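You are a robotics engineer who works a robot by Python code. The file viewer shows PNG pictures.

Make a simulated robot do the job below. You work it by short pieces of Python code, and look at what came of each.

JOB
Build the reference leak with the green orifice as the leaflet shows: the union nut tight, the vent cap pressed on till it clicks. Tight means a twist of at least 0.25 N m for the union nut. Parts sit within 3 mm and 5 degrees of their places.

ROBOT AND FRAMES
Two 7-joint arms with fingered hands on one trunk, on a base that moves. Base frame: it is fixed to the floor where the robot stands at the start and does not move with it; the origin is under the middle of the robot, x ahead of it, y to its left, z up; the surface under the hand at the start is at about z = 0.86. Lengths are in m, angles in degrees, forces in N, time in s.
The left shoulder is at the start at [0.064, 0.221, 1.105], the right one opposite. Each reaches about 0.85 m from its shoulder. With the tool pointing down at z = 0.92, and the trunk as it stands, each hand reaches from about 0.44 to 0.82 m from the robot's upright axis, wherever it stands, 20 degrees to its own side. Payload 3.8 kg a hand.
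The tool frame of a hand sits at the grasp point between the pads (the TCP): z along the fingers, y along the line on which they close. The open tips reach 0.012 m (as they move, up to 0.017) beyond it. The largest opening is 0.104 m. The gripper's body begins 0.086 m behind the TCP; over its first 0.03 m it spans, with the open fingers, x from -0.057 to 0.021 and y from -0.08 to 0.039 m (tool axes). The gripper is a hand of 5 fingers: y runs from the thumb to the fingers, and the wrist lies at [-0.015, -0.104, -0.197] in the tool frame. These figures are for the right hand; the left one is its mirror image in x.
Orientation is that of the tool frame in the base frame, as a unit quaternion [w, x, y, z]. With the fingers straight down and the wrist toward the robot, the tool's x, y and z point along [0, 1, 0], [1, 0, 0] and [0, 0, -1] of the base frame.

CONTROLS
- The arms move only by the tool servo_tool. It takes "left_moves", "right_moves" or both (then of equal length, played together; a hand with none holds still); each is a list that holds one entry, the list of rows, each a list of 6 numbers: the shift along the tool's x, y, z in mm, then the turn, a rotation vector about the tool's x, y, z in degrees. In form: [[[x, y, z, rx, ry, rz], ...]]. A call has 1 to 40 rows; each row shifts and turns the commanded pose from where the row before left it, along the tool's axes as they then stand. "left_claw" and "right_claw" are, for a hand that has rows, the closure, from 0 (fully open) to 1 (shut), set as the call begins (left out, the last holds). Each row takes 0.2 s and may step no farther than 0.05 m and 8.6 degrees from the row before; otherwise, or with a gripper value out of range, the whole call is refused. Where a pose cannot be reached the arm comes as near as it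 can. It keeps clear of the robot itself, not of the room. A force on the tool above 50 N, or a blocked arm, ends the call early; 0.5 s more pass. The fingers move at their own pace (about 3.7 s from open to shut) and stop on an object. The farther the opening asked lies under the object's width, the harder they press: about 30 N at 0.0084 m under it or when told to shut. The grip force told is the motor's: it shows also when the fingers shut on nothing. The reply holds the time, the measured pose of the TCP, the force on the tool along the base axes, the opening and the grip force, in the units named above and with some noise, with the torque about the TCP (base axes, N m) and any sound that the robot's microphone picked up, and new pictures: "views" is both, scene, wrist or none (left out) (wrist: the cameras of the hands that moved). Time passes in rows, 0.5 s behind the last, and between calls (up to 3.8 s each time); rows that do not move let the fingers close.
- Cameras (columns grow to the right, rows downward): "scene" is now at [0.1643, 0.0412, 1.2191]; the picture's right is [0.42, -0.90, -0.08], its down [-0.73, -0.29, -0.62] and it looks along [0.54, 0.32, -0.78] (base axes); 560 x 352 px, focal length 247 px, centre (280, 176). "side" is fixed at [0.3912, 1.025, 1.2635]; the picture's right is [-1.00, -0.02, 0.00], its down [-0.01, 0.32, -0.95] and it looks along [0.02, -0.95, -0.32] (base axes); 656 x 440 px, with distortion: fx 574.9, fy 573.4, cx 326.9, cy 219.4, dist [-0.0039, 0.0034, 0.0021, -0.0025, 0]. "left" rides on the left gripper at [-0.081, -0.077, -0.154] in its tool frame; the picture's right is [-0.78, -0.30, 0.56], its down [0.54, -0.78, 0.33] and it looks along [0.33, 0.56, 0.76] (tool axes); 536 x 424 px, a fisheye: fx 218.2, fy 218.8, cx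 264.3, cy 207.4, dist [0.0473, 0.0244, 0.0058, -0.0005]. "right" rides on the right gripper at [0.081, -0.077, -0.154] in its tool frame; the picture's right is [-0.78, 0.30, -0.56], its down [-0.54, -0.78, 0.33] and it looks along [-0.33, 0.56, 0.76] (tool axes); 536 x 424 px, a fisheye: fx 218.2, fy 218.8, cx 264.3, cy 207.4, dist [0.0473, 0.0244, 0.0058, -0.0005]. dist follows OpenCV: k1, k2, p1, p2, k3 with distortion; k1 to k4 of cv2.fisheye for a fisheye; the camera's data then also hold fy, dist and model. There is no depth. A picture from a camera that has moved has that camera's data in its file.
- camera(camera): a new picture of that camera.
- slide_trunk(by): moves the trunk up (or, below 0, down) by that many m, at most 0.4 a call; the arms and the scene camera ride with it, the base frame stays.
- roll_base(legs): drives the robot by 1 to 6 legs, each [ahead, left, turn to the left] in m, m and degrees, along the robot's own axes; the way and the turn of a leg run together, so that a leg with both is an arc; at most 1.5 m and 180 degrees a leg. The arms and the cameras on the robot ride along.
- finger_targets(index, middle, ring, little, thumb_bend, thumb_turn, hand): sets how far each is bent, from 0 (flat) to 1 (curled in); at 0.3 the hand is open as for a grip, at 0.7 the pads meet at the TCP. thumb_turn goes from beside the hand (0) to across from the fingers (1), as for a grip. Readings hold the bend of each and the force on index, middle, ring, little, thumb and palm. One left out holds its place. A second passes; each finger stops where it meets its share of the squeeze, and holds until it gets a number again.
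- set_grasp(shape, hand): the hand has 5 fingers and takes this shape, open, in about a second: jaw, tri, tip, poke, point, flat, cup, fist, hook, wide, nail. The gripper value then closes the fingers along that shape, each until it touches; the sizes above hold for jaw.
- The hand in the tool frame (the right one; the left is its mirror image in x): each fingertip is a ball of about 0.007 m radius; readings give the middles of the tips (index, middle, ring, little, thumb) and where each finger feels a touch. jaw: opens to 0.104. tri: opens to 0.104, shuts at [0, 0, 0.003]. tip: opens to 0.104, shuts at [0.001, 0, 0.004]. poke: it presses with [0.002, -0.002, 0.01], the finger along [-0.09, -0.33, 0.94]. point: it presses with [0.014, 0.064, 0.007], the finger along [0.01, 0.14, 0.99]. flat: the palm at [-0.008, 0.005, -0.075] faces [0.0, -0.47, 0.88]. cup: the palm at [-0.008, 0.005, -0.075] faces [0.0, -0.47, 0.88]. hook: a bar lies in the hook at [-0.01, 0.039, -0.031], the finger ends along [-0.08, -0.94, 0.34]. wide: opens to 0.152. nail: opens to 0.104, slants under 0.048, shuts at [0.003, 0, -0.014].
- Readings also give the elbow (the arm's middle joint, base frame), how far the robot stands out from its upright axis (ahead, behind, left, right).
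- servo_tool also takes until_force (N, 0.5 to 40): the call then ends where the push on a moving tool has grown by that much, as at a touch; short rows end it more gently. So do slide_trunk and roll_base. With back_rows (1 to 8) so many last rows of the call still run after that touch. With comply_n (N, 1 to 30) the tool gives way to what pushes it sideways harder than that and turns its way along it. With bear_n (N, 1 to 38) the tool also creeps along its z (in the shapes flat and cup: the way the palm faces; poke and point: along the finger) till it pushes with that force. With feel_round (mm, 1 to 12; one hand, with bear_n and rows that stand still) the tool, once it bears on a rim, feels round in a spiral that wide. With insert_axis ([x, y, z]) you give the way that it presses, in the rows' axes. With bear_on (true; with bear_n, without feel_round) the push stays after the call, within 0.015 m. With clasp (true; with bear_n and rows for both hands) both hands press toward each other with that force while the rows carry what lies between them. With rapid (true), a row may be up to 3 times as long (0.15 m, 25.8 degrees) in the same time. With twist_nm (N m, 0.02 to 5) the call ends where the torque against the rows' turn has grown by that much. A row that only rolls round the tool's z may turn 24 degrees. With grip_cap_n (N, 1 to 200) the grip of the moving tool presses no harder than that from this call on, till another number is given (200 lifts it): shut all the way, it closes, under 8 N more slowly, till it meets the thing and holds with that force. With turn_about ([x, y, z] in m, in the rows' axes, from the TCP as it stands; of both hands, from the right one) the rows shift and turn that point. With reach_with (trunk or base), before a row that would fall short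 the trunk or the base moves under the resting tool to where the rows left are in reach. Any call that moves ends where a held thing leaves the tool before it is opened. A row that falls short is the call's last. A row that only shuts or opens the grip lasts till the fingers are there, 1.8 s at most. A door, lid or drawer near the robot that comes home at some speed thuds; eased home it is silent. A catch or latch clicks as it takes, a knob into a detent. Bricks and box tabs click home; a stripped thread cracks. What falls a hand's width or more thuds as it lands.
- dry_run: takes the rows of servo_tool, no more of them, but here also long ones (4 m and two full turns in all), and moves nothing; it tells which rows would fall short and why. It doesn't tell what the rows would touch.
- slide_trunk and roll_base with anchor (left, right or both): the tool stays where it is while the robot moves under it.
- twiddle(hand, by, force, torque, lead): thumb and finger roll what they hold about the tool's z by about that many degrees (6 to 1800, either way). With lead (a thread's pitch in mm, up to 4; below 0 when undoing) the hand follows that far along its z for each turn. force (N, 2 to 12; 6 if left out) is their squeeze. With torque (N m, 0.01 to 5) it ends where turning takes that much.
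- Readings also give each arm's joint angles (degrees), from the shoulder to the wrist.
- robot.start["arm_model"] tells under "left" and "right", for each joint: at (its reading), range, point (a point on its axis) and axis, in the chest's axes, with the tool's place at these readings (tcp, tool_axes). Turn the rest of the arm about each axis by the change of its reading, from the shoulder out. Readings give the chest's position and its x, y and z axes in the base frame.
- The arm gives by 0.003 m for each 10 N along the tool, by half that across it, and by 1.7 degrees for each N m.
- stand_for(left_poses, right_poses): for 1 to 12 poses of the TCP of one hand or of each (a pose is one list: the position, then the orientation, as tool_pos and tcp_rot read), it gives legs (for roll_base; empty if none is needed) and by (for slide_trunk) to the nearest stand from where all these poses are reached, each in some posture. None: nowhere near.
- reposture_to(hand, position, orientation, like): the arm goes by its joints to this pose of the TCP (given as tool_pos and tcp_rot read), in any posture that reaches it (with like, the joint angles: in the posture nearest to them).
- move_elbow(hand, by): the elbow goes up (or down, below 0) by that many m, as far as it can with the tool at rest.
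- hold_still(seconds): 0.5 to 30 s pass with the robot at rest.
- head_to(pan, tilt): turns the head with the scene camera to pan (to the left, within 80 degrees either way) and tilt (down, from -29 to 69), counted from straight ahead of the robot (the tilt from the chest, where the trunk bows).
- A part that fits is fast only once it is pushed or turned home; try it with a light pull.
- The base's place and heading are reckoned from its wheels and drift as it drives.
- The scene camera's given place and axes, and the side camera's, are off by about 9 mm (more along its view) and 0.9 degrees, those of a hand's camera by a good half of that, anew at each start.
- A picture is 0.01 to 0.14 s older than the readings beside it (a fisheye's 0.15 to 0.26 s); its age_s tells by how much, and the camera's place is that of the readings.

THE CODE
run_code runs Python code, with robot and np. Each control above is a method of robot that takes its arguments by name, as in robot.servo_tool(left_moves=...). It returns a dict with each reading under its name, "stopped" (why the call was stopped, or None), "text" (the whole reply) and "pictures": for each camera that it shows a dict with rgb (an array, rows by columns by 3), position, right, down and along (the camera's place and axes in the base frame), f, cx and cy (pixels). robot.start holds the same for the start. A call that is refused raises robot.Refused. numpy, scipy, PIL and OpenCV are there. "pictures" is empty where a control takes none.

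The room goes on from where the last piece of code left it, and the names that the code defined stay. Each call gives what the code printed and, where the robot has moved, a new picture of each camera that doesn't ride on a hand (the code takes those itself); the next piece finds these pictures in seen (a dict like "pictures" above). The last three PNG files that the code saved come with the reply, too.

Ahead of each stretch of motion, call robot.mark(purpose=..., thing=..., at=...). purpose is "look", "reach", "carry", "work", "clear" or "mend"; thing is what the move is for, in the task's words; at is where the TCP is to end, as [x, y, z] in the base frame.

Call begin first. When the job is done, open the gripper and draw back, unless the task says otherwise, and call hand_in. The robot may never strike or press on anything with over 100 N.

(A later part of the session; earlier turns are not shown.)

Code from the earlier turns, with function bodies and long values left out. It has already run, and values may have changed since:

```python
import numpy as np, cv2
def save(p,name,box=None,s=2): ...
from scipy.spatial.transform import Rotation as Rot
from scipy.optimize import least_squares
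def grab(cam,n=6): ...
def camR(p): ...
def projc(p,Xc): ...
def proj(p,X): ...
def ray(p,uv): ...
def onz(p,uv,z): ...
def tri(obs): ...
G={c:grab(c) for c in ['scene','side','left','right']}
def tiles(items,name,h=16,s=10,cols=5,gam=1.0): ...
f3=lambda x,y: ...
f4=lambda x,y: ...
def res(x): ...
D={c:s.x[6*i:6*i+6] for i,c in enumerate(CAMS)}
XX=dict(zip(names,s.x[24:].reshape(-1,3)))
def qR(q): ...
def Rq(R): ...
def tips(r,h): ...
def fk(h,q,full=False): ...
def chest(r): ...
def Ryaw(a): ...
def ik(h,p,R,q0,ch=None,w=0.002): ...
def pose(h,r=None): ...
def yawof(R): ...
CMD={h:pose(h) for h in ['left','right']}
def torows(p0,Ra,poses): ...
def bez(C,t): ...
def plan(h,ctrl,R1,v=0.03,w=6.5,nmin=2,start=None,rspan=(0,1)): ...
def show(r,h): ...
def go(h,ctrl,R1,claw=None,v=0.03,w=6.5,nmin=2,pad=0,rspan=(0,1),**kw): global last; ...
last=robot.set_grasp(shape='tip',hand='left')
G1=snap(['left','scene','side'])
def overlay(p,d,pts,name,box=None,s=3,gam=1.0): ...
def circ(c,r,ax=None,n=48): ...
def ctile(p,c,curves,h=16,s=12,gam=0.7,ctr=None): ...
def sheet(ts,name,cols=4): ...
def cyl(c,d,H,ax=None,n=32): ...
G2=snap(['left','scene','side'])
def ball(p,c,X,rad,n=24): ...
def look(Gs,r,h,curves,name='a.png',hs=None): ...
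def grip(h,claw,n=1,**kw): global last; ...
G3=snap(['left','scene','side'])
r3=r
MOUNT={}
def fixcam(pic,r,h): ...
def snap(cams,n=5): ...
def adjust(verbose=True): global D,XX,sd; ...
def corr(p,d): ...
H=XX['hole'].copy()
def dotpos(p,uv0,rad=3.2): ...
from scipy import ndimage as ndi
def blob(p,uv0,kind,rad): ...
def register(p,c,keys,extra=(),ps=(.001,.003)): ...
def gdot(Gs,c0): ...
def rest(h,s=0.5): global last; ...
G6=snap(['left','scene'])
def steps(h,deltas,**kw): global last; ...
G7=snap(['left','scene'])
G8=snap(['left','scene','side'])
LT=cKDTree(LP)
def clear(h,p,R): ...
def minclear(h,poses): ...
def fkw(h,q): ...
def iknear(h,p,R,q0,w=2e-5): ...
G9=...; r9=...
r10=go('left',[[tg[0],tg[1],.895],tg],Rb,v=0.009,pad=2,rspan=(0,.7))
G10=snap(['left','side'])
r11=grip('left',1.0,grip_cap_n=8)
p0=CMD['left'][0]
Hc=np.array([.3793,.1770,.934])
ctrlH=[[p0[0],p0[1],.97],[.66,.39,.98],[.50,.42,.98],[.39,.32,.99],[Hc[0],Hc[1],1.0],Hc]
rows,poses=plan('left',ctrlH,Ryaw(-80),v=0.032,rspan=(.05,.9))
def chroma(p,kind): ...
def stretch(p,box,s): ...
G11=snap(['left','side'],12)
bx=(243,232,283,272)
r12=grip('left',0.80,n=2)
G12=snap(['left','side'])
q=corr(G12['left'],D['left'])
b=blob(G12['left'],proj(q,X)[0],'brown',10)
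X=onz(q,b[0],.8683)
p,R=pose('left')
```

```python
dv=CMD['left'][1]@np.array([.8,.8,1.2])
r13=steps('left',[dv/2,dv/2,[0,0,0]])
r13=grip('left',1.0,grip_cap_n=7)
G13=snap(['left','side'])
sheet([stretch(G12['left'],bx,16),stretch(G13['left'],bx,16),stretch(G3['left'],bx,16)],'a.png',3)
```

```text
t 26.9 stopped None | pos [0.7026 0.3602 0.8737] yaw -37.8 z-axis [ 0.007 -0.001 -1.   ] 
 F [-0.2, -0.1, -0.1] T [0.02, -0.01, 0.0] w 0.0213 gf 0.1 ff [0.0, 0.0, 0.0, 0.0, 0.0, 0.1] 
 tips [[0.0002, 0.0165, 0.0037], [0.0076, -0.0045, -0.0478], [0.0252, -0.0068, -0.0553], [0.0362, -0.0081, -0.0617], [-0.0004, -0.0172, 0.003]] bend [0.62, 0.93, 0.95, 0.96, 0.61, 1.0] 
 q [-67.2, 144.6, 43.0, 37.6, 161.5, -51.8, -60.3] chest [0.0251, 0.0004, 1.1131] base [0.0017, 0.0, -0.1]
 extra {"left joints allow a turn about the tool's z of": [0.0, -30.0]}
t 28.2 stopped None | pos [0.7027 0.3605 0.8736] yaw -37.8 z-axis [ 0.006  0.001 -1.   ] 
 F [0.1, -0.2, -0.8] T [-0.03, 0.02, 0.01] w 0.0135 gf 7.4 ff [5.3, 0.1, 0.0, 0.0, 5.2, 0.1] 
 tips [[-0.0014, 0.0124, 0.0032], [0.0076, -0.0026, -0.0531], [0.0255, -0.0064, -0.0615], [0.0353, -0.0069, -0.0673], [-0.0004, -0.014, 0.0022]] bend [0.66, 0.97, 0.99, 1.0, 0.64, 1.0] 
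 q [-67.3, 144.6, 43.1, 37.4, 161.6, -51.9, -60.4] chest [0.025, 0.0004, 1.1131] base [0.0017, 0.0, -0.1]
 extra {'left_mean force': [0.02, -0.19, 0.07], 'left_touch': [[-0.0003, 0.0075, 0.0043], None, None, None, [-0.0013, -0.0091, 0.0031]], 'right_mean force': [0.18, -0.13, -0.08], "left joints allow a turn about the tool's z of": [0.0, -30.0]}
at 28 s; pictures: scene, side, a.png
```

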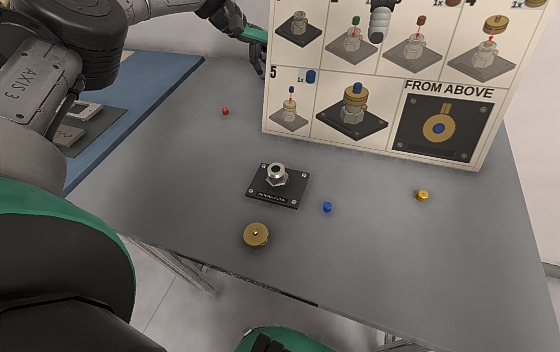

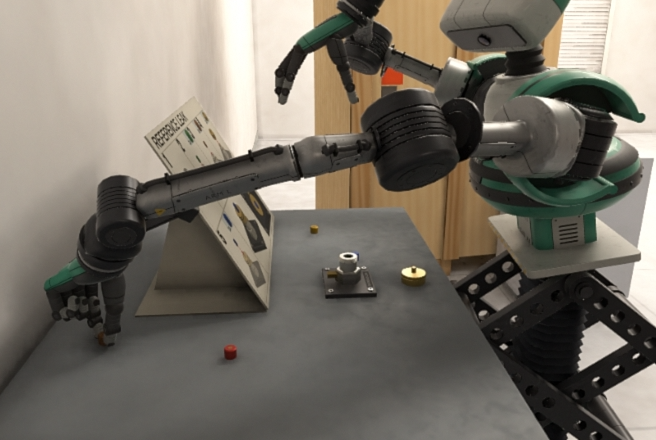

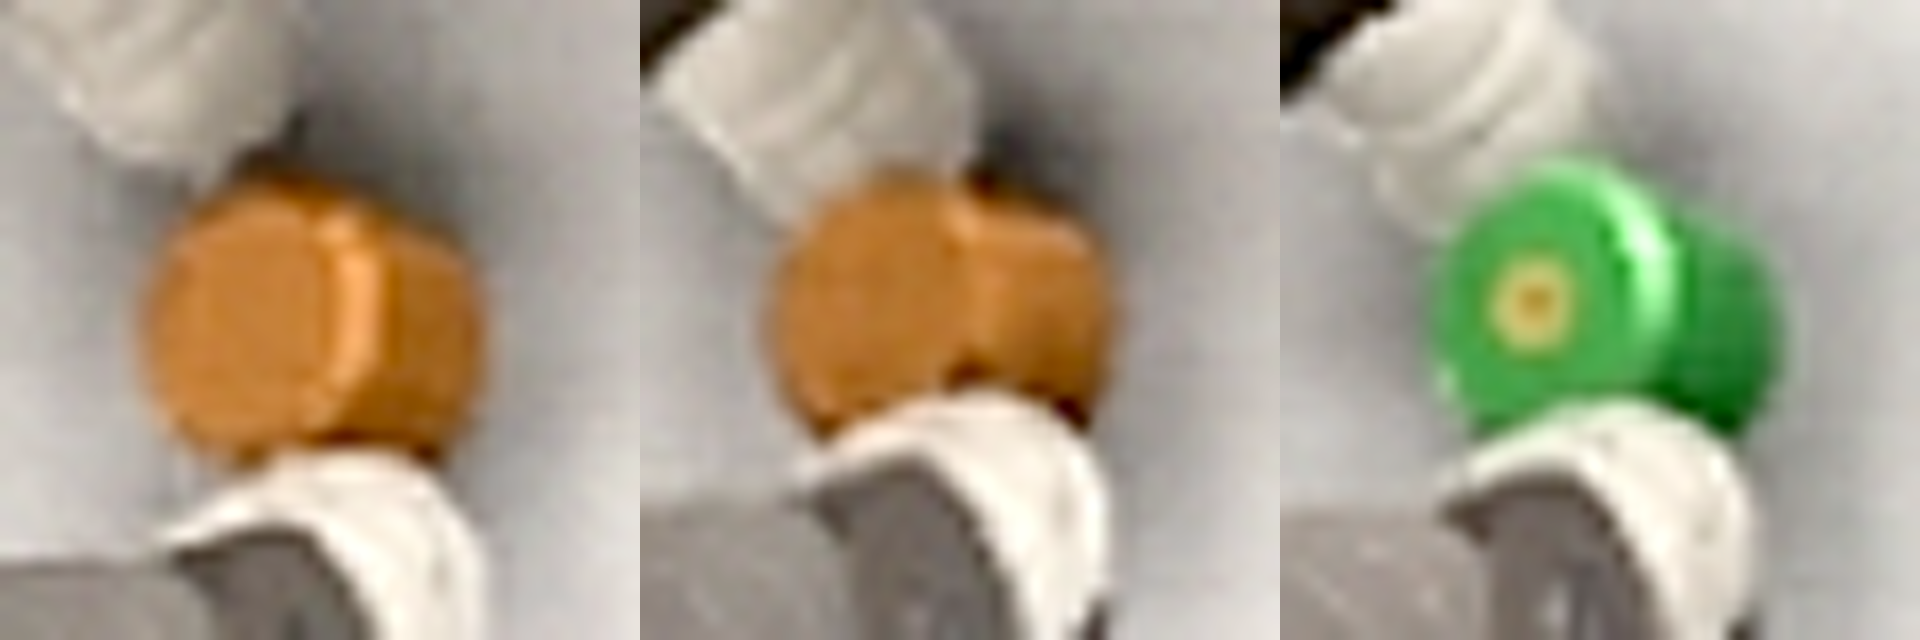

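```python
from scipy.spatial import ConvexHull
def outline(p,kind,uv0,h=18,s=8,frac=.5):
    a=chroma(p,kind);u,v=int(round(uv0[0])),int(round(uv0[1]))
    t=cv2.resize(a[v-h:v+h+1,u-h:u+h+1],None,fx=s,fy=s,interpolation=cv2.INTER_CUBIC);c=int((h+.5)*s)
    hi=np.median(t[c-2*s:c+2*s,c-2*s:c+2*s]);lo=np.percentile(t,35)
    lab,n=ndi.label(t>lo+frac*(hi-lo));m=ndi.binary_fill_holes(lab==np.bincount(lab[c-2*s:c+2*s,c-2*s:c+2*s].ravel(),minlength=2)[1:].argmax()+1)
    cs,_=cv2.findContours(m.astype(np.uint8),cv2.RETR_EXTERNAL,cv2.CHAIN_APPROX_NONE)
    return (cs[0][::5,0]+.5)/s-.5+[u-h,v-h]
def cylpts(c,ax,d,Hh,ch=.0008):
    ax=np.array(ax)/np.linalg.norm(ax)
    return np.vstack(cyl(c,d,Hh-2*ch,ax,40)+cyl(c,d-2*ch,Hh,ax,40))
def sdist(q,pts3,uv):
    eq=ConvexHull(proj(q,pts3)).equations;return (uv@eq[:,:2].T+eq[:,2]).max(1)
def fitcyl(views,c0,d,Hh,tilt=True,dims=False,pri=None,tsig=.3):
    def un(x): return c0+x[:3]/1000,np.array([x[3],x[4],1.]),d+x[5]/1000,Hh+x[6]/1000
    def f(x):
        P_=cylpts(*un(x));r=[(sdist(q,P_,uv)-x[7+i])/.6 for i,(q,uv) in enumerate(views)]
        return np.r_[np.concatenate(r),x[:3]/3,x[3:5]/(tsig if tilt else 1e-4),x[5:7]/(2 if dims else .01),x[7:]/(.01 if dims else .3),pri(un(x)[0]) if pri else []]
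    s=least_squares(f,np.zeros(7+len(views)),loss='cauchy',f_scale=.7,x_scale=[1,1,1,.1,.1,1,1]+[1]*len(views))
    c,ax,dd_,hh=un(s.x);print('c',c.round(4),'tilt xy deg',np.degrees(np.arctan(ax[:2])).round(1),'d,H',round(dd_,4),round(hh,4),'bias',s.x[7:].round(2),'med',np.median(np.abs(s.fun)*.6).round(2));return c,ax/np.linalg.norm(ax),dd_,hh
def nothumb(uv,c=(265.0,265.5),r=11.0): 
    return uv[(np.hypot(uv[:,0]-c[0],uv[:,1]-c[1])>r)&~((uv[:,1]>256)&(uv[:,0]>253.5)&(uv[:,0]<266))]
v10=[(corr(G10['left'],D['left']),outline(G10['left'],'brown',(261,252)))]
c_,a_,dB,hB=fitcyl(v10,X,.015,.0125,tilt=False,dims=True,pri=lambda c:[(c[2]-.8683)/.0002])
fitcyl(v10,X,dB,hB)
for Gs,k,rr_ in [(G11,'brown',r11),(G13,'brown',r13),(G3,'green',r3)]:
    q=corr(Gs['left'],D['left']);uv=nothumb(outline(Gs['left'],k,(263,250)))
    c_,a_,_,_=fitcyl([(q,uv)],q['position']+ray(q,(262,251.5))*.195,dB,hB)
    p,R=pose('left',rr_);print('  tool',(R.T@(c_-p)*1000).round(1),np.degrees(R.T@a_)[:2].round(1))
```

```text
c [0.7056 0.3619 0.8683] tilt xy deg [ 0. -0.] d,H 0.0162 0.0121 bias [0.] med 0.13
c [0.7053 0.3618 0.8687] tilt xy deg [-3.6 -2.6] d,H 0.0162 0.0121 bias [-0.] med 0.12
c [0.7027 0.3616 0.8711] tilt xy deg [-17.    1.5] d,H 0.0162 0.0121 bias [0.04] med 0.08
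  tool [-1.4 -2.4  3.9] [ -8.9 -13.8]
c [0.7006 0.3608 0.8699] tilt xy deg [-17.5   2.8] d,H 0.0162 0.0121 bias [0.01] med 0.08
  tool [-1.1 -1.9  3.7] [ -8.2 -15. ]
c [0.3585 0.41   0.8695] tilt xy deg [-1.1 -3.4] d,H 0.0162 0.0121 bias [-0.3] med 0.1
  tool [-1.5 -2.5  4.7] [-3.   2.3]
at 28 s; pictures: none, as the robot has not moved
```

```python
def shift(pa,pb,box):
    a,b=[cv2.cvtColor(p['rgb'],cv2.COLOR_RGB2GRAY)[box[1]:box[3],box[0]:box[2]].astype(np.float32) for p in (pa,pb)]
    M=np.eye(2,3,dtype=np.float32);cc,M=cv2.findTransformECC(a,b,M,cv2.MOTION_TRANSLATION,(3,100,1e-5),None,3);return M[:,2].round(2),round(cc,3)
print('side, hand',shift(G12['side'],G13['side'],(60,200,140,300)),shift(G10['side'],G12['side'],(60,200,140,300)))
for Gs in [G10,G12,G13]:
    q=corr(Gs['left'],D['left']);uv=proj(q,XX['red'])[0];print(uv.round(1),blob(Gs['left'],uv,'red',17),Gs['left']['orig']['position'])
for r_ in [r10,r12,r13]:
    cp,cR=chest(r_);print(fkw('left',r_['left_joint angles'])[0].round(4),r_['left_tool_pos'])
print(CMD['left'][0]);print(r13['text'][:300])
print(robot.dry_run(left_moves=[[[0,0,0,0,0,0]]])['text'])
print((CMD['left'][0]+np.array(r13['left_fingertips'])@CMD['left'][1].T).round(4))
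save(G13['left'],'a.png',s=2)
```

```text
side, hand (array([0.37, 0.65], dtype=float32), 0.994) (array([-0.03, -0.11], dtype=float32), 0.998)
[443.4 408.1] None [0.5939 0.3449 1.0292]
[443.5 407.9] None [0.5939 0.345  1.0294]
[439.1 407.5] None [0.593  0.345  1.0288]
[0.7044 0.3612 0.8756] [0.7055, 0.3611, 0.8749]
[0.705  0.3613 0.8764] [0.7055, 0.3612, 0.875]
[0.7044 0.3613 0.8746] [0.7027, 0.3605, 0.8736]
[0.70677776 0.36133907 0.8731    ]
time_s: 28.2
left_tool_pos: [0.7027, 0.3605, 0.8736]
left_tcp_rot: [0.001, 0.898, 0.44, 0.003]
left_force: [0.1, -0.2, -0.8]
left_mean force: [0.02, -0.19, 0.07]
left_wrist_torque: [-0.03, 0.02, 0.01]
left_gripper_width: 0.0135
left_finger_force: 7.4
left_shape: tip
left_bend: [0.66, 0.97, 0.99, 1.0
every row is in reach
left fingertips at the last pose, as now bent (base frame): [[0.713, 0.353, 0.87], [0.707, 0.37, 0.927], [0.714, 0.386, 0.935], [0.721, 0.394, 0.941], [0.694, 0.37, 0.872]]
[[0.7157 0.3526 0.8699]
 [0.7094 0.3689 0.9262]
 [0.7174 0.3854 0.9346]
 [0.7231 0.3934 0.9404]
 [0.6955 0.3696 0.8709]]
at 28 s; pictures: scene, side, a.png
```

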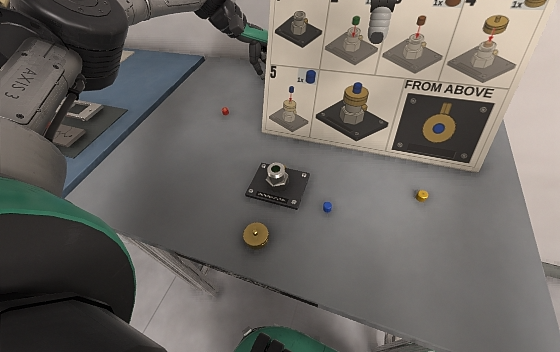

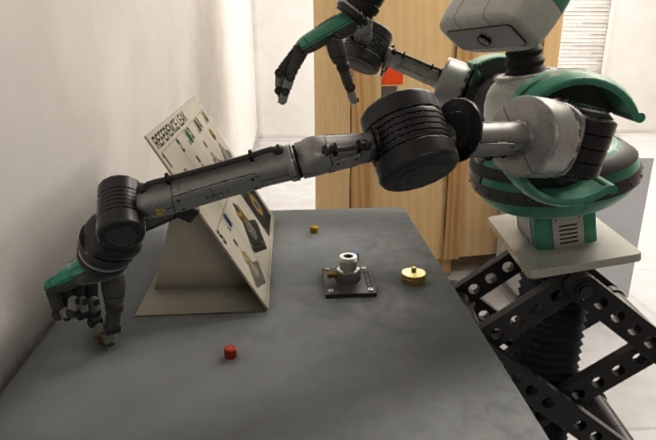

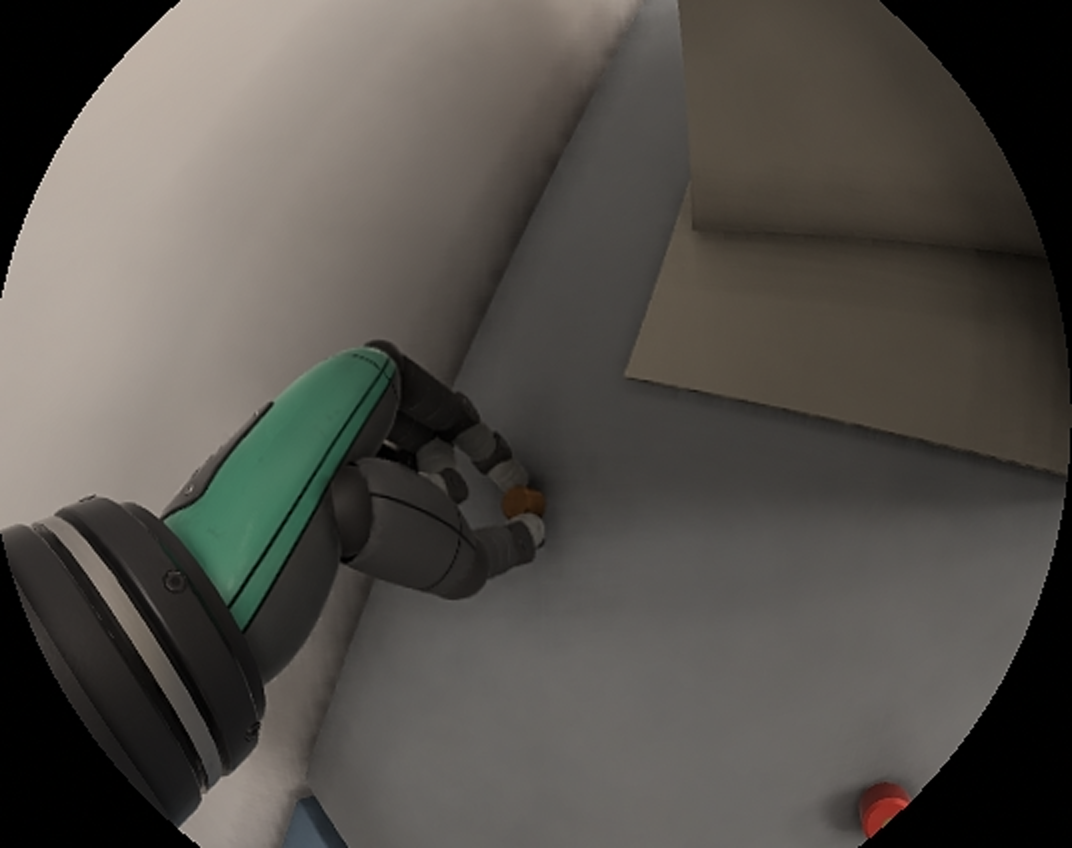

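```python
import itertools,re,ast
def boxcurves(pos,R,lo,hi):
    cs=[]
    for i in range(3):
        j,k=[a for a in range(3) if a!=i]
        for a in (lo[j],hi[j]):
            for b in (lo[k],hi[k]):
                P_=np.zeros((10,3));P_[:,i]=np.linspace(lo[i],hi[i],10);P_[:,j]=a;P_[:,k]=b;cs.append(P_)
    return pos+np.vstack(cs)@R.T
qc=corr(G6['left'],D['left']);lo,hi=[-.021,-.021,-.026],[.021,.021,0]
bc=boxcurves(qc['position'],camR(qc),lo,hi)
qc8=corr(G8['left'],D['left']);qc1=corr(G1['left'],D['left'])
sheet([ctile(G6['scene'],'scene',[bc],h=53,s=6),ctile(G8['side'],'side',[boxcurves(qc8['position'],camR(qc8),lo,hi)],h=53,s=6),ctile(G1['scene'],'scene',[boxcurves(qc1['position'],camR(qc1),lo,hi)],h=53,s=6)],'a.png',3)
for a in [-38,-35,-33]:
    R=Ryaw(a);Rc=R@MOUNT['left'][1];pc=np.array([.7062,.361,.874])+R@MOUNT['left'][0]+Rc@D['left'][:3]
    print(a,LT.query(boxcurves(pc,Rc,lo,hi))[0].min())
def cmdpose(h,n=8):
    R=CMD[h][1];out=[];rng=np.random.default_rng(0)
    for i in range(n):
        o=rng.uniform(-1,1,3);t=robot.dry_run(**{h+'_moves':[[[*map(float,o),0,0,0]]]})['text']
        T=np.array(ast.literal_eval(t[t.index('[['):t.index(']]')+2]))
        out.append((T-(np.array(last[h+'_fingertips'])+o/1000)@R.T).mean(0))
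    return np.mean(out,0)
print(cmdpose('left'))
```

```text
-38 0.029697231857100062
-35 0.023094651422588267
-33 0.018942734720245775
[0.70436411 0.36198758 0.87383668]
at 28 s; pictures: scene, side, a.png
```

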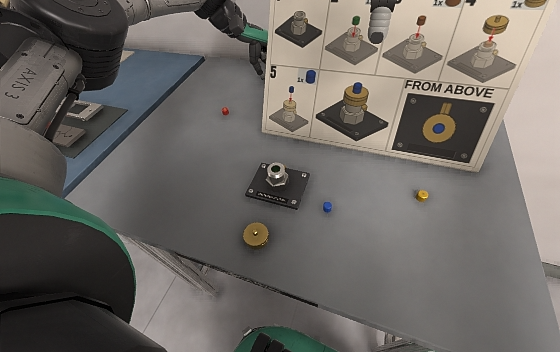

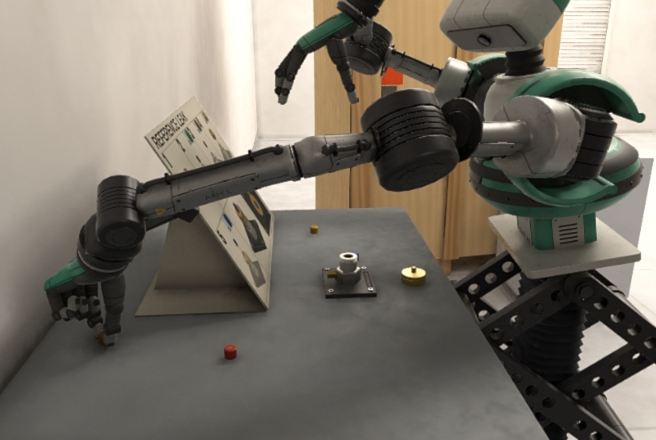

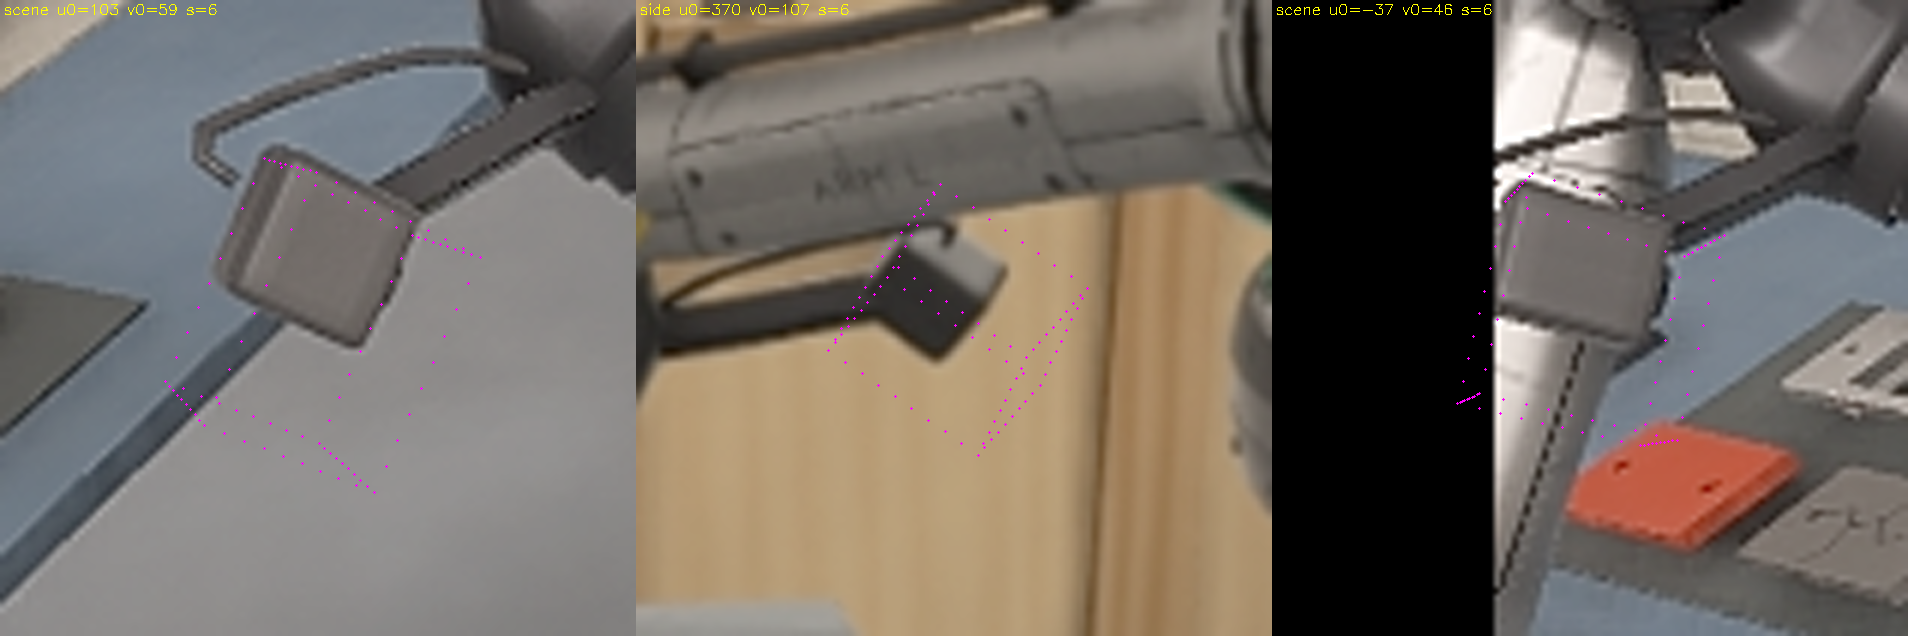

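```python
CMD['left']=(cmdpose('left'),CMD['left'][1])
r14=grip('left',0.78,n=1)
r14=go('left',[[.7061,.3617,.8740]],Ryaw(-33),v=.005,w=2.5,nmin=3,pad=2)
G14=snap(['left','side'])
def inhandfit(Gs,r_,kind='brown',d=None,Hh=None,h='left',tilt=True,zc=None):
    q=corr(Gs[h],D[h]);uv=outline(Gs[h],kind,(263,250))
    if r_[h+'_gripper_width']<.018: uv=nothumb(uv)
    c_,a_,_,_=fitcyl([(q,uv)],q['position']+ray(q,(262,251.5))*.197,d or dB,Hh or hB,tilt=tilt)
    p,R=pose(h,r_);print('  tool',(R.T@(c_-p)*1000).round(1),np.degrees(R.T@a_)[:2].round(1),'uv',proj(q,c_).round(1))
print(blob(G14['left'],(263,252),'brown',10));inhandfit(G14,r14);inhandfit(G12,r12);inhandfit(G3,r3,'green')
sheet([stretch(G12['left'],bx,16),stretch(G14['left'],bx,16),stretch(G3['left'],bx,16)],'a.png',3)
```

```text
t 29.5 stopped None | pos [0.7028 0.3604 0.8736] yaw -37.9 z-axis [ 0.006  0.001 -1.   ] 
 F [0.5, 0.5, -0.6] T [0.01, 0.0, 0.0] w 0.0229 gf 0.1 ff [0.0, 0.1, 0.1, 0.1, 0.0, 0.0] 
 tips [[0.0006, 0.0177, 0.0039], [0.0077, -0.0038, -0.0496], [0.0249, -0.0065, -0.0573], [0.0358, -0.008, -0.0631], [-0.0002, -0.0196, 0.0034]] bend [0.61, 0.95, 0.96, 0.97, 0.61, 1.0] 
 q [-67.3, 144.6, 43.1, 37.4, 161.6, -51.9, -60.4] chest [0.0251, 0.0004, 1.1131] base [0.0017, 0.0, -0.1]
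 extra {'left_mean force': [0.07, 0.0, -0.04], 'right_mean force': [0.2, 0.28, -0.22], "left joints allow a turn about the tool's z of": [0.0, -30.0]}
t 30.8 stopped None | pos [0.7055 0.3617 0.8758] yaw -32.9 z-axis [ 0.004  0.005 -1.   ] 
 F [-0.8, -0.1, -0.8] T [0.0, -0.03, 0.0] w 0.0237 gf 0.1 ff [0.2, 0.1, 0.1, 0.0, 0.0, 0.0] 
 tips [[0.0006, 0.0177, 0.0039], [0.0094, -0.0027, -0.0472], [0.0247, -0.0071, -0.055], [0.0357, -0.008, -0.0624], [-0.0002, -0.0196, 0.0034]] bend [0.61, 0.93, 0.95, 0.96, 0.6, 1.0] 
 q [-66.0, 143.1, 44.2, 41.6, 155.9, -47.6, -52.4] chest [0.0248, 0.0006, 1.1134] base [0.0017, 0.0, -0.1]
 extra {'left_mean force': [-0.07, -0.08, -0.05], 'right_mean force': [0.24, 0.13, -0.52], "left joints allow a turn about the tool's z of": [0.0, -30.0]}
(array([262.72880695, 252.47670916]), np.float64(1.0958702026005283))
c [0.7029 0.3621 0.8702] tilt xy deg [-2.1 -2. ] d,H 0.0162 0.0121 bias [-0.01] med 0.11
  tool [-1.1 -2.4  5.6] [-2.4 -0.6] uv [[262.9 252.7]]
c [0.7041 0.3619 0.869 ] tilt xy deg [-4.8 -1.9] d,H 0.0162 0.0121 bias [-0.08] med 0.11
  tool [-0.3 -1.6  6. ] [-4.2 -2.3] uv [[262.2 252.4]]
c [0.3596 0.4098 0.8679] tilt xy deg [-1.  -3.5] d,H 0.0162 0.0121 bias [-0.19] med 0.09
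  tool [-0.6 -1.7  6.4] [-2.9  2.4] uv [[262.7 252.4]]
at 31 s; pictures: scene, side, a.png
```

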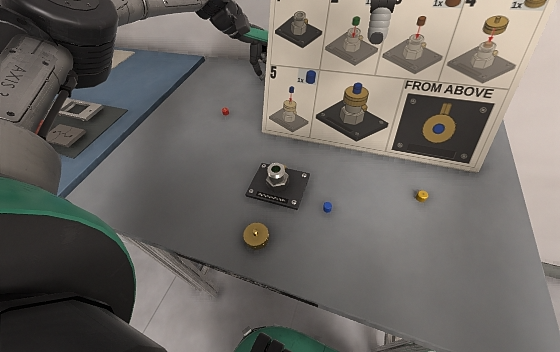

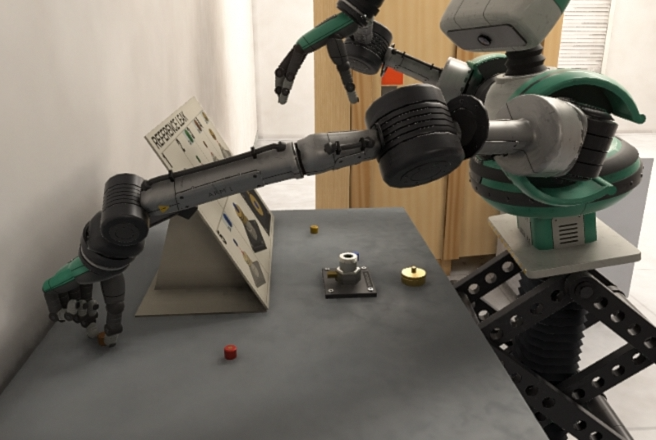

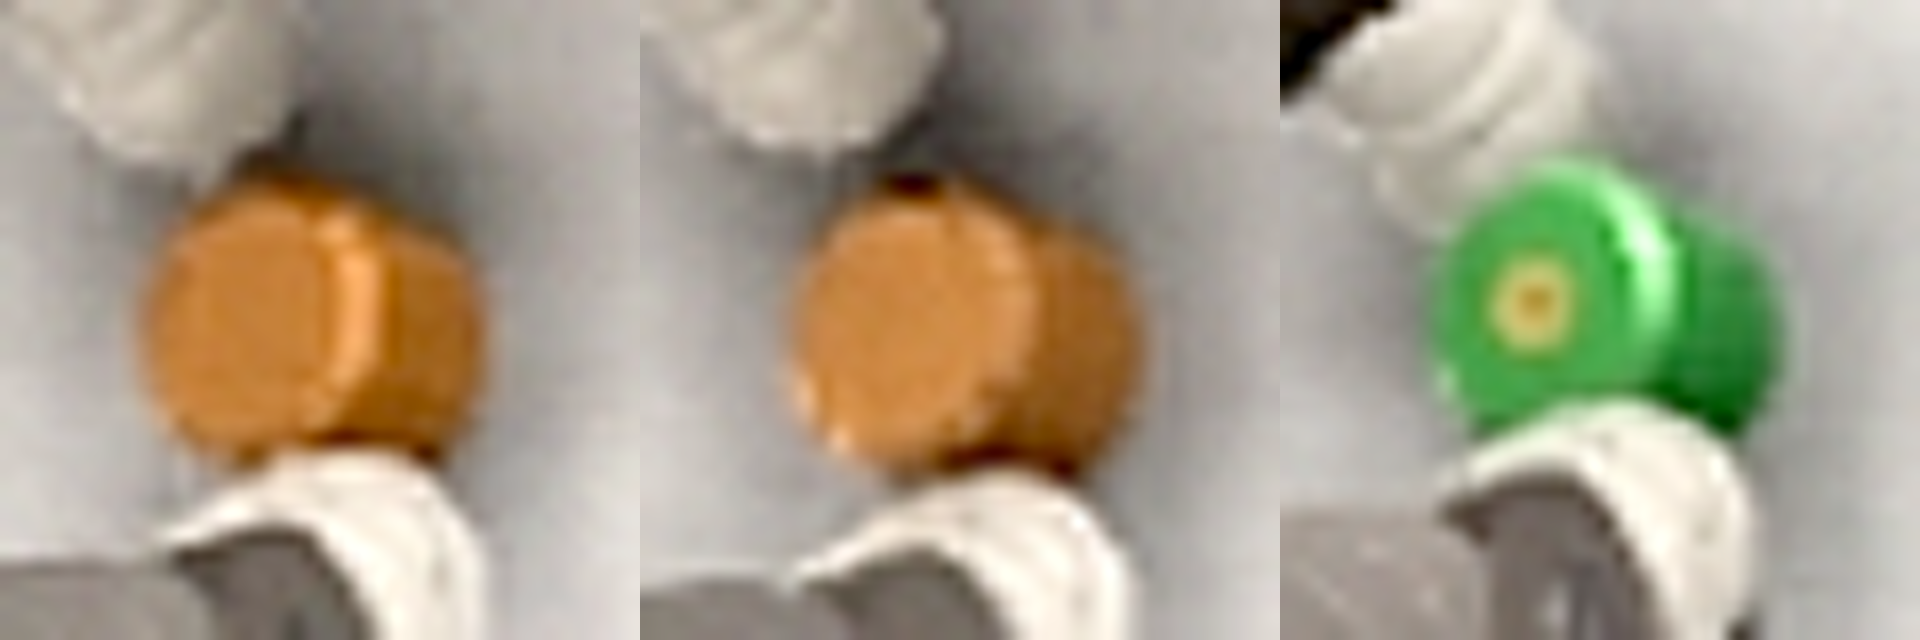

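```python
def nail(p,uv0):
    im=p['rgb'].astype(float).sum(2);yy,xx=np.mgrid[:im.shape[0],:im.shape[1]];uv=np.array(uv0,float)
    for _ in range(6):
        m=(((xx-uv[0])/6)**2+((yy-uv[1])/3.5)**2)<1;th=im[m].min()+.55*(np.percentile(im[m],85)-im[m].min());w=np.clip(th-im[m],0,None);uv=np.array([(xx[m]*w).sum(),(yy[m]*w).sum()])/w.sum()
    return uv
register(G3['left'],'left',['s_fl','s_nl','s_nr','blue','yellow'])
def toolfromcam(p,h):
    q=corr(p,D[h]);Rm=MOUNT[h][1]@Rot.from_rotvec(D[h][3:]).as_matrix();tm=MOUNT[h][0]+MOUNT[h][1]@D[h][:3]
    R=camR(q)@Rm.T;return q['position']-R@tm,R
p3,R3=toolfromcam(G3['left'],'left');print('green grasp',p3)
qs=corr(G['side'],D['side'])
n2=nail(G2['side'],(373.5,371.3));tt=p3+R3@np.array([0,-.0213,.0028])
Xn=qs['position']+ray(qs,n2)*(np.linalg.norm(tt-qs['position'])-.003);no=R3.T@(Xn-tt);print(n2,no*1000)
for Gs,r_,uv0,ty,ub in [(G9,r9,(108.6,325.3),-.0213,(279.7,254.1)),(G10,r10,(113.1,346.2),-.0213,(261.3,252.0)),(G12,r12,(111,345),-.0175,(262.2,252.4)),(G14,r14,(111.5,345),-.0189,(262.9,252.7))]:
    n=nail(Gs['side'],uv0);p,R=pose('left',r_);q=corr(Gs['left'],D['left'])
    f=lambda e:np.r_[(proj(qs,p+e+R@(np.array([0,ty,.0028])+no))[0]-n)/.4,(proj(q,XX['brown']-e)[0]-ub)/.2]
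    s=least_squares(f,np.zeros(3),x_scale=.001);cp,cR=chest(r_)
    print(n.round(1),(p+s.x).round(4),s.fun.round(1),'part in tool',(R.T@(XX['brown']-p-s.x)*1000).round(1),'fk',fkw('left',r_['left_joint angles'])[0].round(4),Gs['left']['orig']['position'][2])
print('green in tool',(R3.T@(XX['green']-p3)*1000).round(1),G3['left']['orig']['position'][2])
```

```text
reg left [-0.3  1.6 -0.4] [ 0.21 -0.05 -0.09] {'s_fl': [-0.0, 0.3], 's_nl': [0.1, 0.1], 'blue': [-0.1, -0.1], 'yellow': [0.0, -0.2]}
green grasp [0.36129527 0.40965296 0.87431816]
[373.02560321 371.55314626] [ 3.69226227 -5.14915914  4.01735048]
[108.2 325.3] [0.7024 0.3652 0.908 ] [-0.9 -0.5 -0.4 -0.1] part in tool [-0.6  2.7 39.7] fk [0.7035 0.3643 0.9085] 1.0615
[112.4 346.2] [0.7042 0.3619 0.8746] [-0.5 -0.3 -0.2 -0.1] part in tool [ 0.6 -0.7  6.2] fk [0.7044 0.3612 0.8756] 1.0292
[108.2 344.7] [0.7059 0.3621 0.8742] [2.6 1.8 1.  0.5] part in tool [-0.5 -1.9  5.8] fk [0.705  0.3613 0.8764] 1.0294
[110.  345.3] [0.707  0.3624 0.8736] [1.2 0.8 0.5 0.3] part in tool [-1.3 -2.6  5.3] fk [0.7067 0.3616 0.8748] 1.0282
green in tool [-0.3  0.5  6.1] 1.0294
at 31 s; pictures: none, as the robot has not moved
```

```python
r15=grip('left',1.0,grip_cap_n=7.5)
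G15=snap(['left','side'])
inhandfit(G15,r15)
sheet([stretch(G14['left'],bx,16),stretch(G15['left'],bx,16),stretch(G3['left'],bx,16)],'a.png',3)
```

```text
t 32.1 stopped None | pos [0.7055 0.3612 0.8755] yaw -32.9 z-axis [ 0.002  0.005 -1.   ] 
 F [-0.4, -0.7, 0.2] T [-0.01, -0.02, -0.05] w 0.0144 gf 7.7 ff [5.7, 0.0, 0.0, 0.1, 5.8, 0.0] 
 tips [[-0.0014, 0.0112, 0.0043], [0.0075, -0.0021, -0.0515], [0.0243, -0.0071, -0.0591], [0.0362, -0.0082, -0.0652], [0.0001, -0.0149, 0.0018]] bend [0.67, 0.95, 0.98, 0.99, 0.64, 1.0] 
 q [-66.0, 143.2, 44.1, 41.6, 155.9, -47.6, -52.4] chest [0.0249, 0.0004, 1.1134] base [0.0017, 0.0, -0.1]
 extra {'left_mean force': [-0.06, 0.24, 0.04], 'left_touch': [[-0.0019, 0.0062, 0.0038], None, None, None, [-0.0012, -0.0099, 0.0021]], 'right_mean force': [0.05, 0.08, 0.24], "left joints allow a turn about the tool's z of": [0.0, -30.0]}
c [0.7038 0.3609 0.8694] tilt xy deg [-6.6 -2. ] d,H 0.0162 0.0121 bias [0.02] med 0.1
  tool [-1.2 -1.3  6.1] [-4.9 -4.6] uv [[263.  251.6]]
at 32 s; pictures: scene, side, a.png
```

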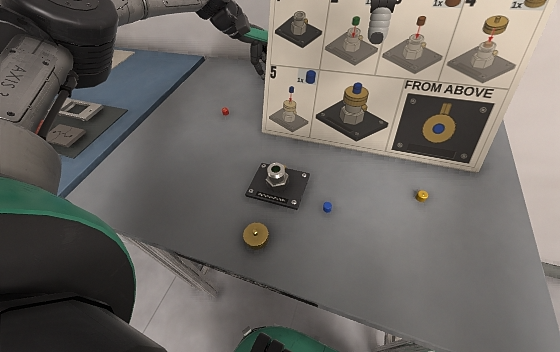

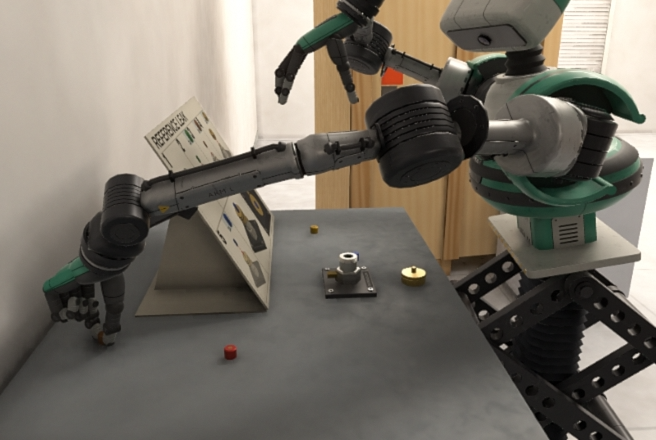

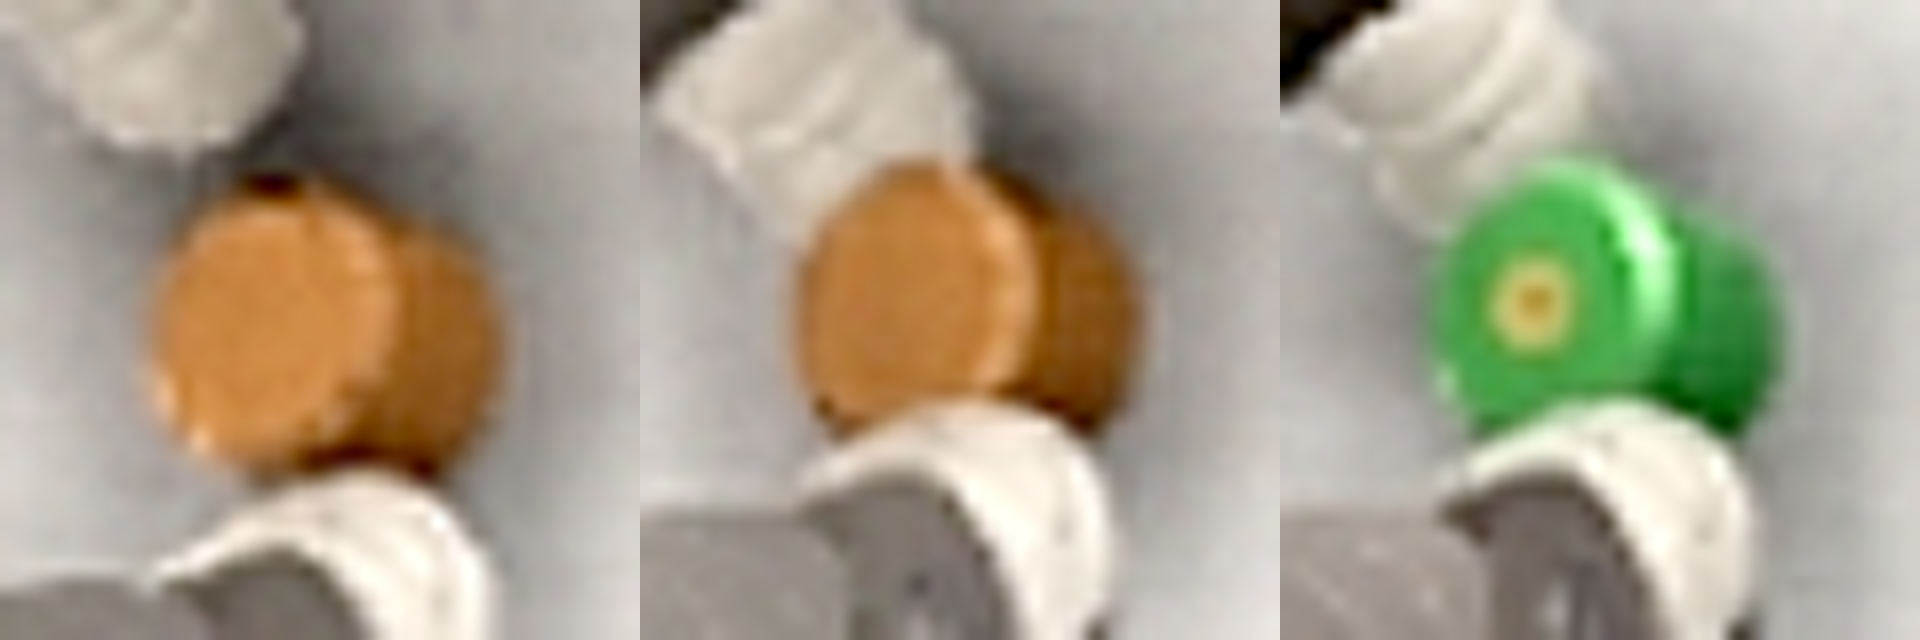

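```python
p0=CMD['left'][0]
Hc=np.array([.3793,.1772,.934])
ctrlH=[[p0[0],p0[1],.97],[.66,.40,.98],[.50,.43,.98],[.38,.32,.99],[Hc[0],Hc[1],1.0],Hc]
rows,poses=plan('left',ctrlH,Ryaw(-80),v=0.032,rspan=(.02,.9))
d=robot.dry_run(left_moves=[rows])['text'];print(len(rows),minclear('left',poses),d)
if d.startswith('every'):
    robot.mark(purpose='carry',thing='brown filter',at=[0.379,0.177,0.921])
    r16=go('left',ctrlH,Ryaw(-80),v=0.032,rspan=(.02,.9),pad=2)
    G16=snap(['left','scene'])
    register(G16['left'],'left',['s_fl','s_nl','s_nr','blue','yellow'],ps=(.0015,.004))
    register(G16['scene'],'scene',['s_fr','s_nl','s_nr','blue','yellow','red'],ps=(.0004,.001))
    inhandfit(G16,r16)
    c0=toolfromcam(G16['left'],'left')[0]+Ryaw(-80)@np.array([-.0012,-.0013,.006])
    sheet([ctile(G16[c],c,cyl(c0,.015,.012)+[circ(H,.008,n=32),circ(H,.015)],h=hh,s=800//(2*hh)) for c,hh in [('left',25),('scene',16)]],'a.png',2)
    print((c0-H)*1000)
```

```text
22 {'cam': 0.012, 'wrist': 0.096, 'knuckle': 0.049, 'knuckle4': 0.061, 'palm': 0.084, 'index': 0.059, 'thumb': 0.076} every row is in reach
left fingertips at the last pose, as now bent (base frame): [[0.381, 0.165, 0.929], [0.387, 0.18, 0.984], [0.402, 0.187, 0.992], [0.414, 0.19, 0.999], [0.377, 0.19, 0.931]]
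t 37.1 stopped None | pos [0.381  0.176  0.9325] yaw -80.0 z-axis [ 0.002  0.004 -1.   ] 
 F [0.5, -1.1, 0.4] T [0.04, 0.01, 0.04] w 0.0134 gf 7.1 ff [6.3, 0.0, 0.1, 0.0, 6.4, 0.0] 
 tips [[-0.0014, 0.0112, 0.0043], [0.0077, -0.002, -0.0589], [0.0252, -0.0051, -0.0652], [0.0366, -0.0058, -0.0705], [0.0001, -0.0149, 0.0018]] bend [0.66, 1.0, 1.0, 1.0, 0.64, 1.0] 
 q [-27.3, 103.3, 40.1, 129.5, 122.0, -54.4, -41.2] chest [0.0247, 0.0001, 1.1124] base [0.0017, 0.0, -0.1]
 extra {'left_mean force': [0.36, -0.01, -0.26], 'left_touch': [[-0.0028, 0.0063, 0.0038], None, None, None, [-0.001, -0.0089, 0.0018]], 'right_mean force': [0.12, -0.11, -0.32], "left joints allow a turn about the tool's z of": [160.0, -40.0]}
reg left [-0.1  0.4  1. ] [0.   0.07 0.1 ] {'s_fl': [0.1, 0.2], 's_nl': [-0.1, -0.2], 's_nr': [0.0, 0.1], 'blue': [-0.1, -0.0], 'yellow': [0.1, -0.1]}
reg scene [ 0. -0. -0.] [0.02 0.01 0.02] {'s_fr': [-0.0, -0.0], 's_nl': [0.1, 0.0], 's_nr': [-0.2, 0.0], 'blue': [0.0, 0.1], 'red': [0.1, -0.2]}
c [0.379  0.1789 0.9258] tilt xy deg [ 1.4 -3.3] d,H 0.0162 0.0121 bias [1.19] med 0.56
  tool [-1.5 -3.2  6.7] [1.  3.3] uv [[264.1 253.2]]
[ 2.37369214 -1.58097374 14.66314272]
at 37 s; pictures: scene, side, a.png
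```

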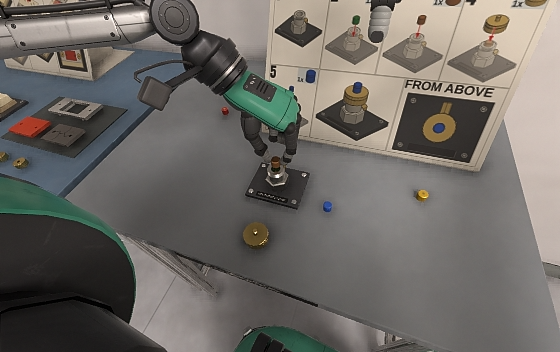

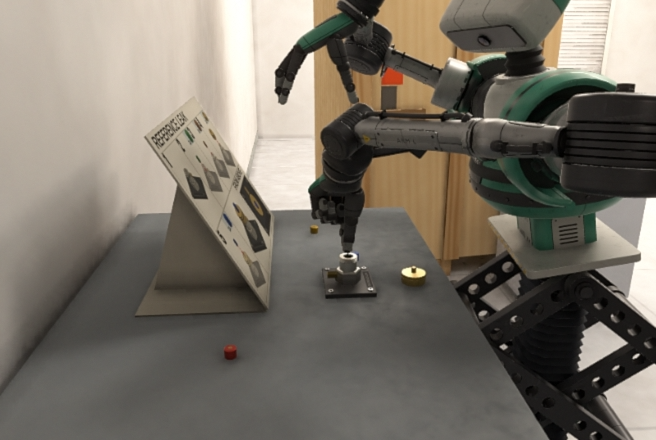

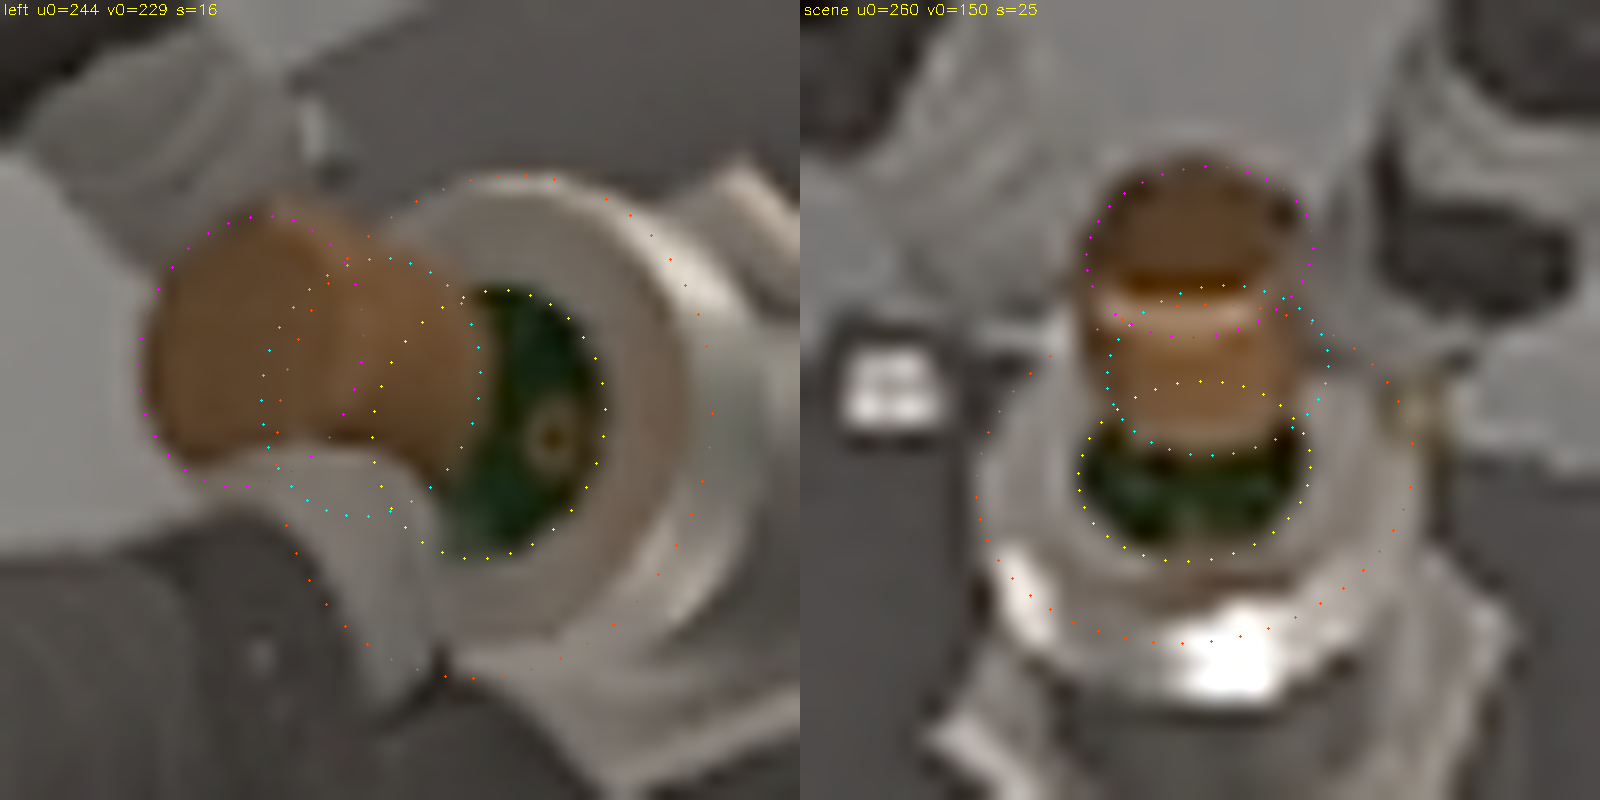

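```python
def chroma(p,kind):
    t=p['rgb'].astype(np.float32);sm=t.sum(2)+10
    return {'brown':(t[...,0]-t[...,2])/sm,'brown2':(t[...,0]-t[...,1])/sm,'blue':(t[...,2]-t[...,0])/sm,'green':(2*t[...,1]-t[...,0]-t[...,2])/sm}[kind]
ql,qsn=corr(G16['left'],D['left']),corr(G16['scene'],D['scene'])
cb,e=tri([(ql,(263.0,251.6)),(qsn,(275.2,161.5))]);print((cb-H)*1000,e,np.linalg.norm(cb-ql['position']))
vs=[(ql,nothumb(outline(G16['left'],'brown2',(263,250)))),(qsn,outline(G16['scene'],'brown2',(275,161.5),h=10))]
c_,a_,_,_=fitcyl(vs,cb,.0155,.012);print((c_-H)*1000,'bottom',(c_-a_*.006-H)*1000)
sheet([ctile(G16[c],c,cyl(c_,.0155,.012,a_)+[circ(H,.008,n=32)],h=hh,s=800//(2*hh)) for c,hh in [('left',25),('scene',16)]],'a.png',2)
print(toolfromcam(G16['left'],'left')[0],toolfromcam(G7['left'],'left')[0],toolfromcam(G6['left'],'left')[0])
```

```text
[ 1.4087239  -0.95183002 16.3542897 ] [array([-0.2,  0. ]), array([-0. ,  0.1])] 0.19497789126085588
c [0.3789 0.1774 0.9269] tilt xy deg [-0.3 -1.1] d,H 0.0155 0.012 bias [ 0.16 -0.16] med 0.16
[ 1.19860509 -1.12782498 15.95919483] bottom [ 1.23029542 -1.009818    9.96043912]
[0.38149989 0.17589501 0.93158856] [0.37987886 0.17647824 0.91999406] [0.37964751 0.1764362  0.92447052]
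at 37 s; pictures: a.png
```

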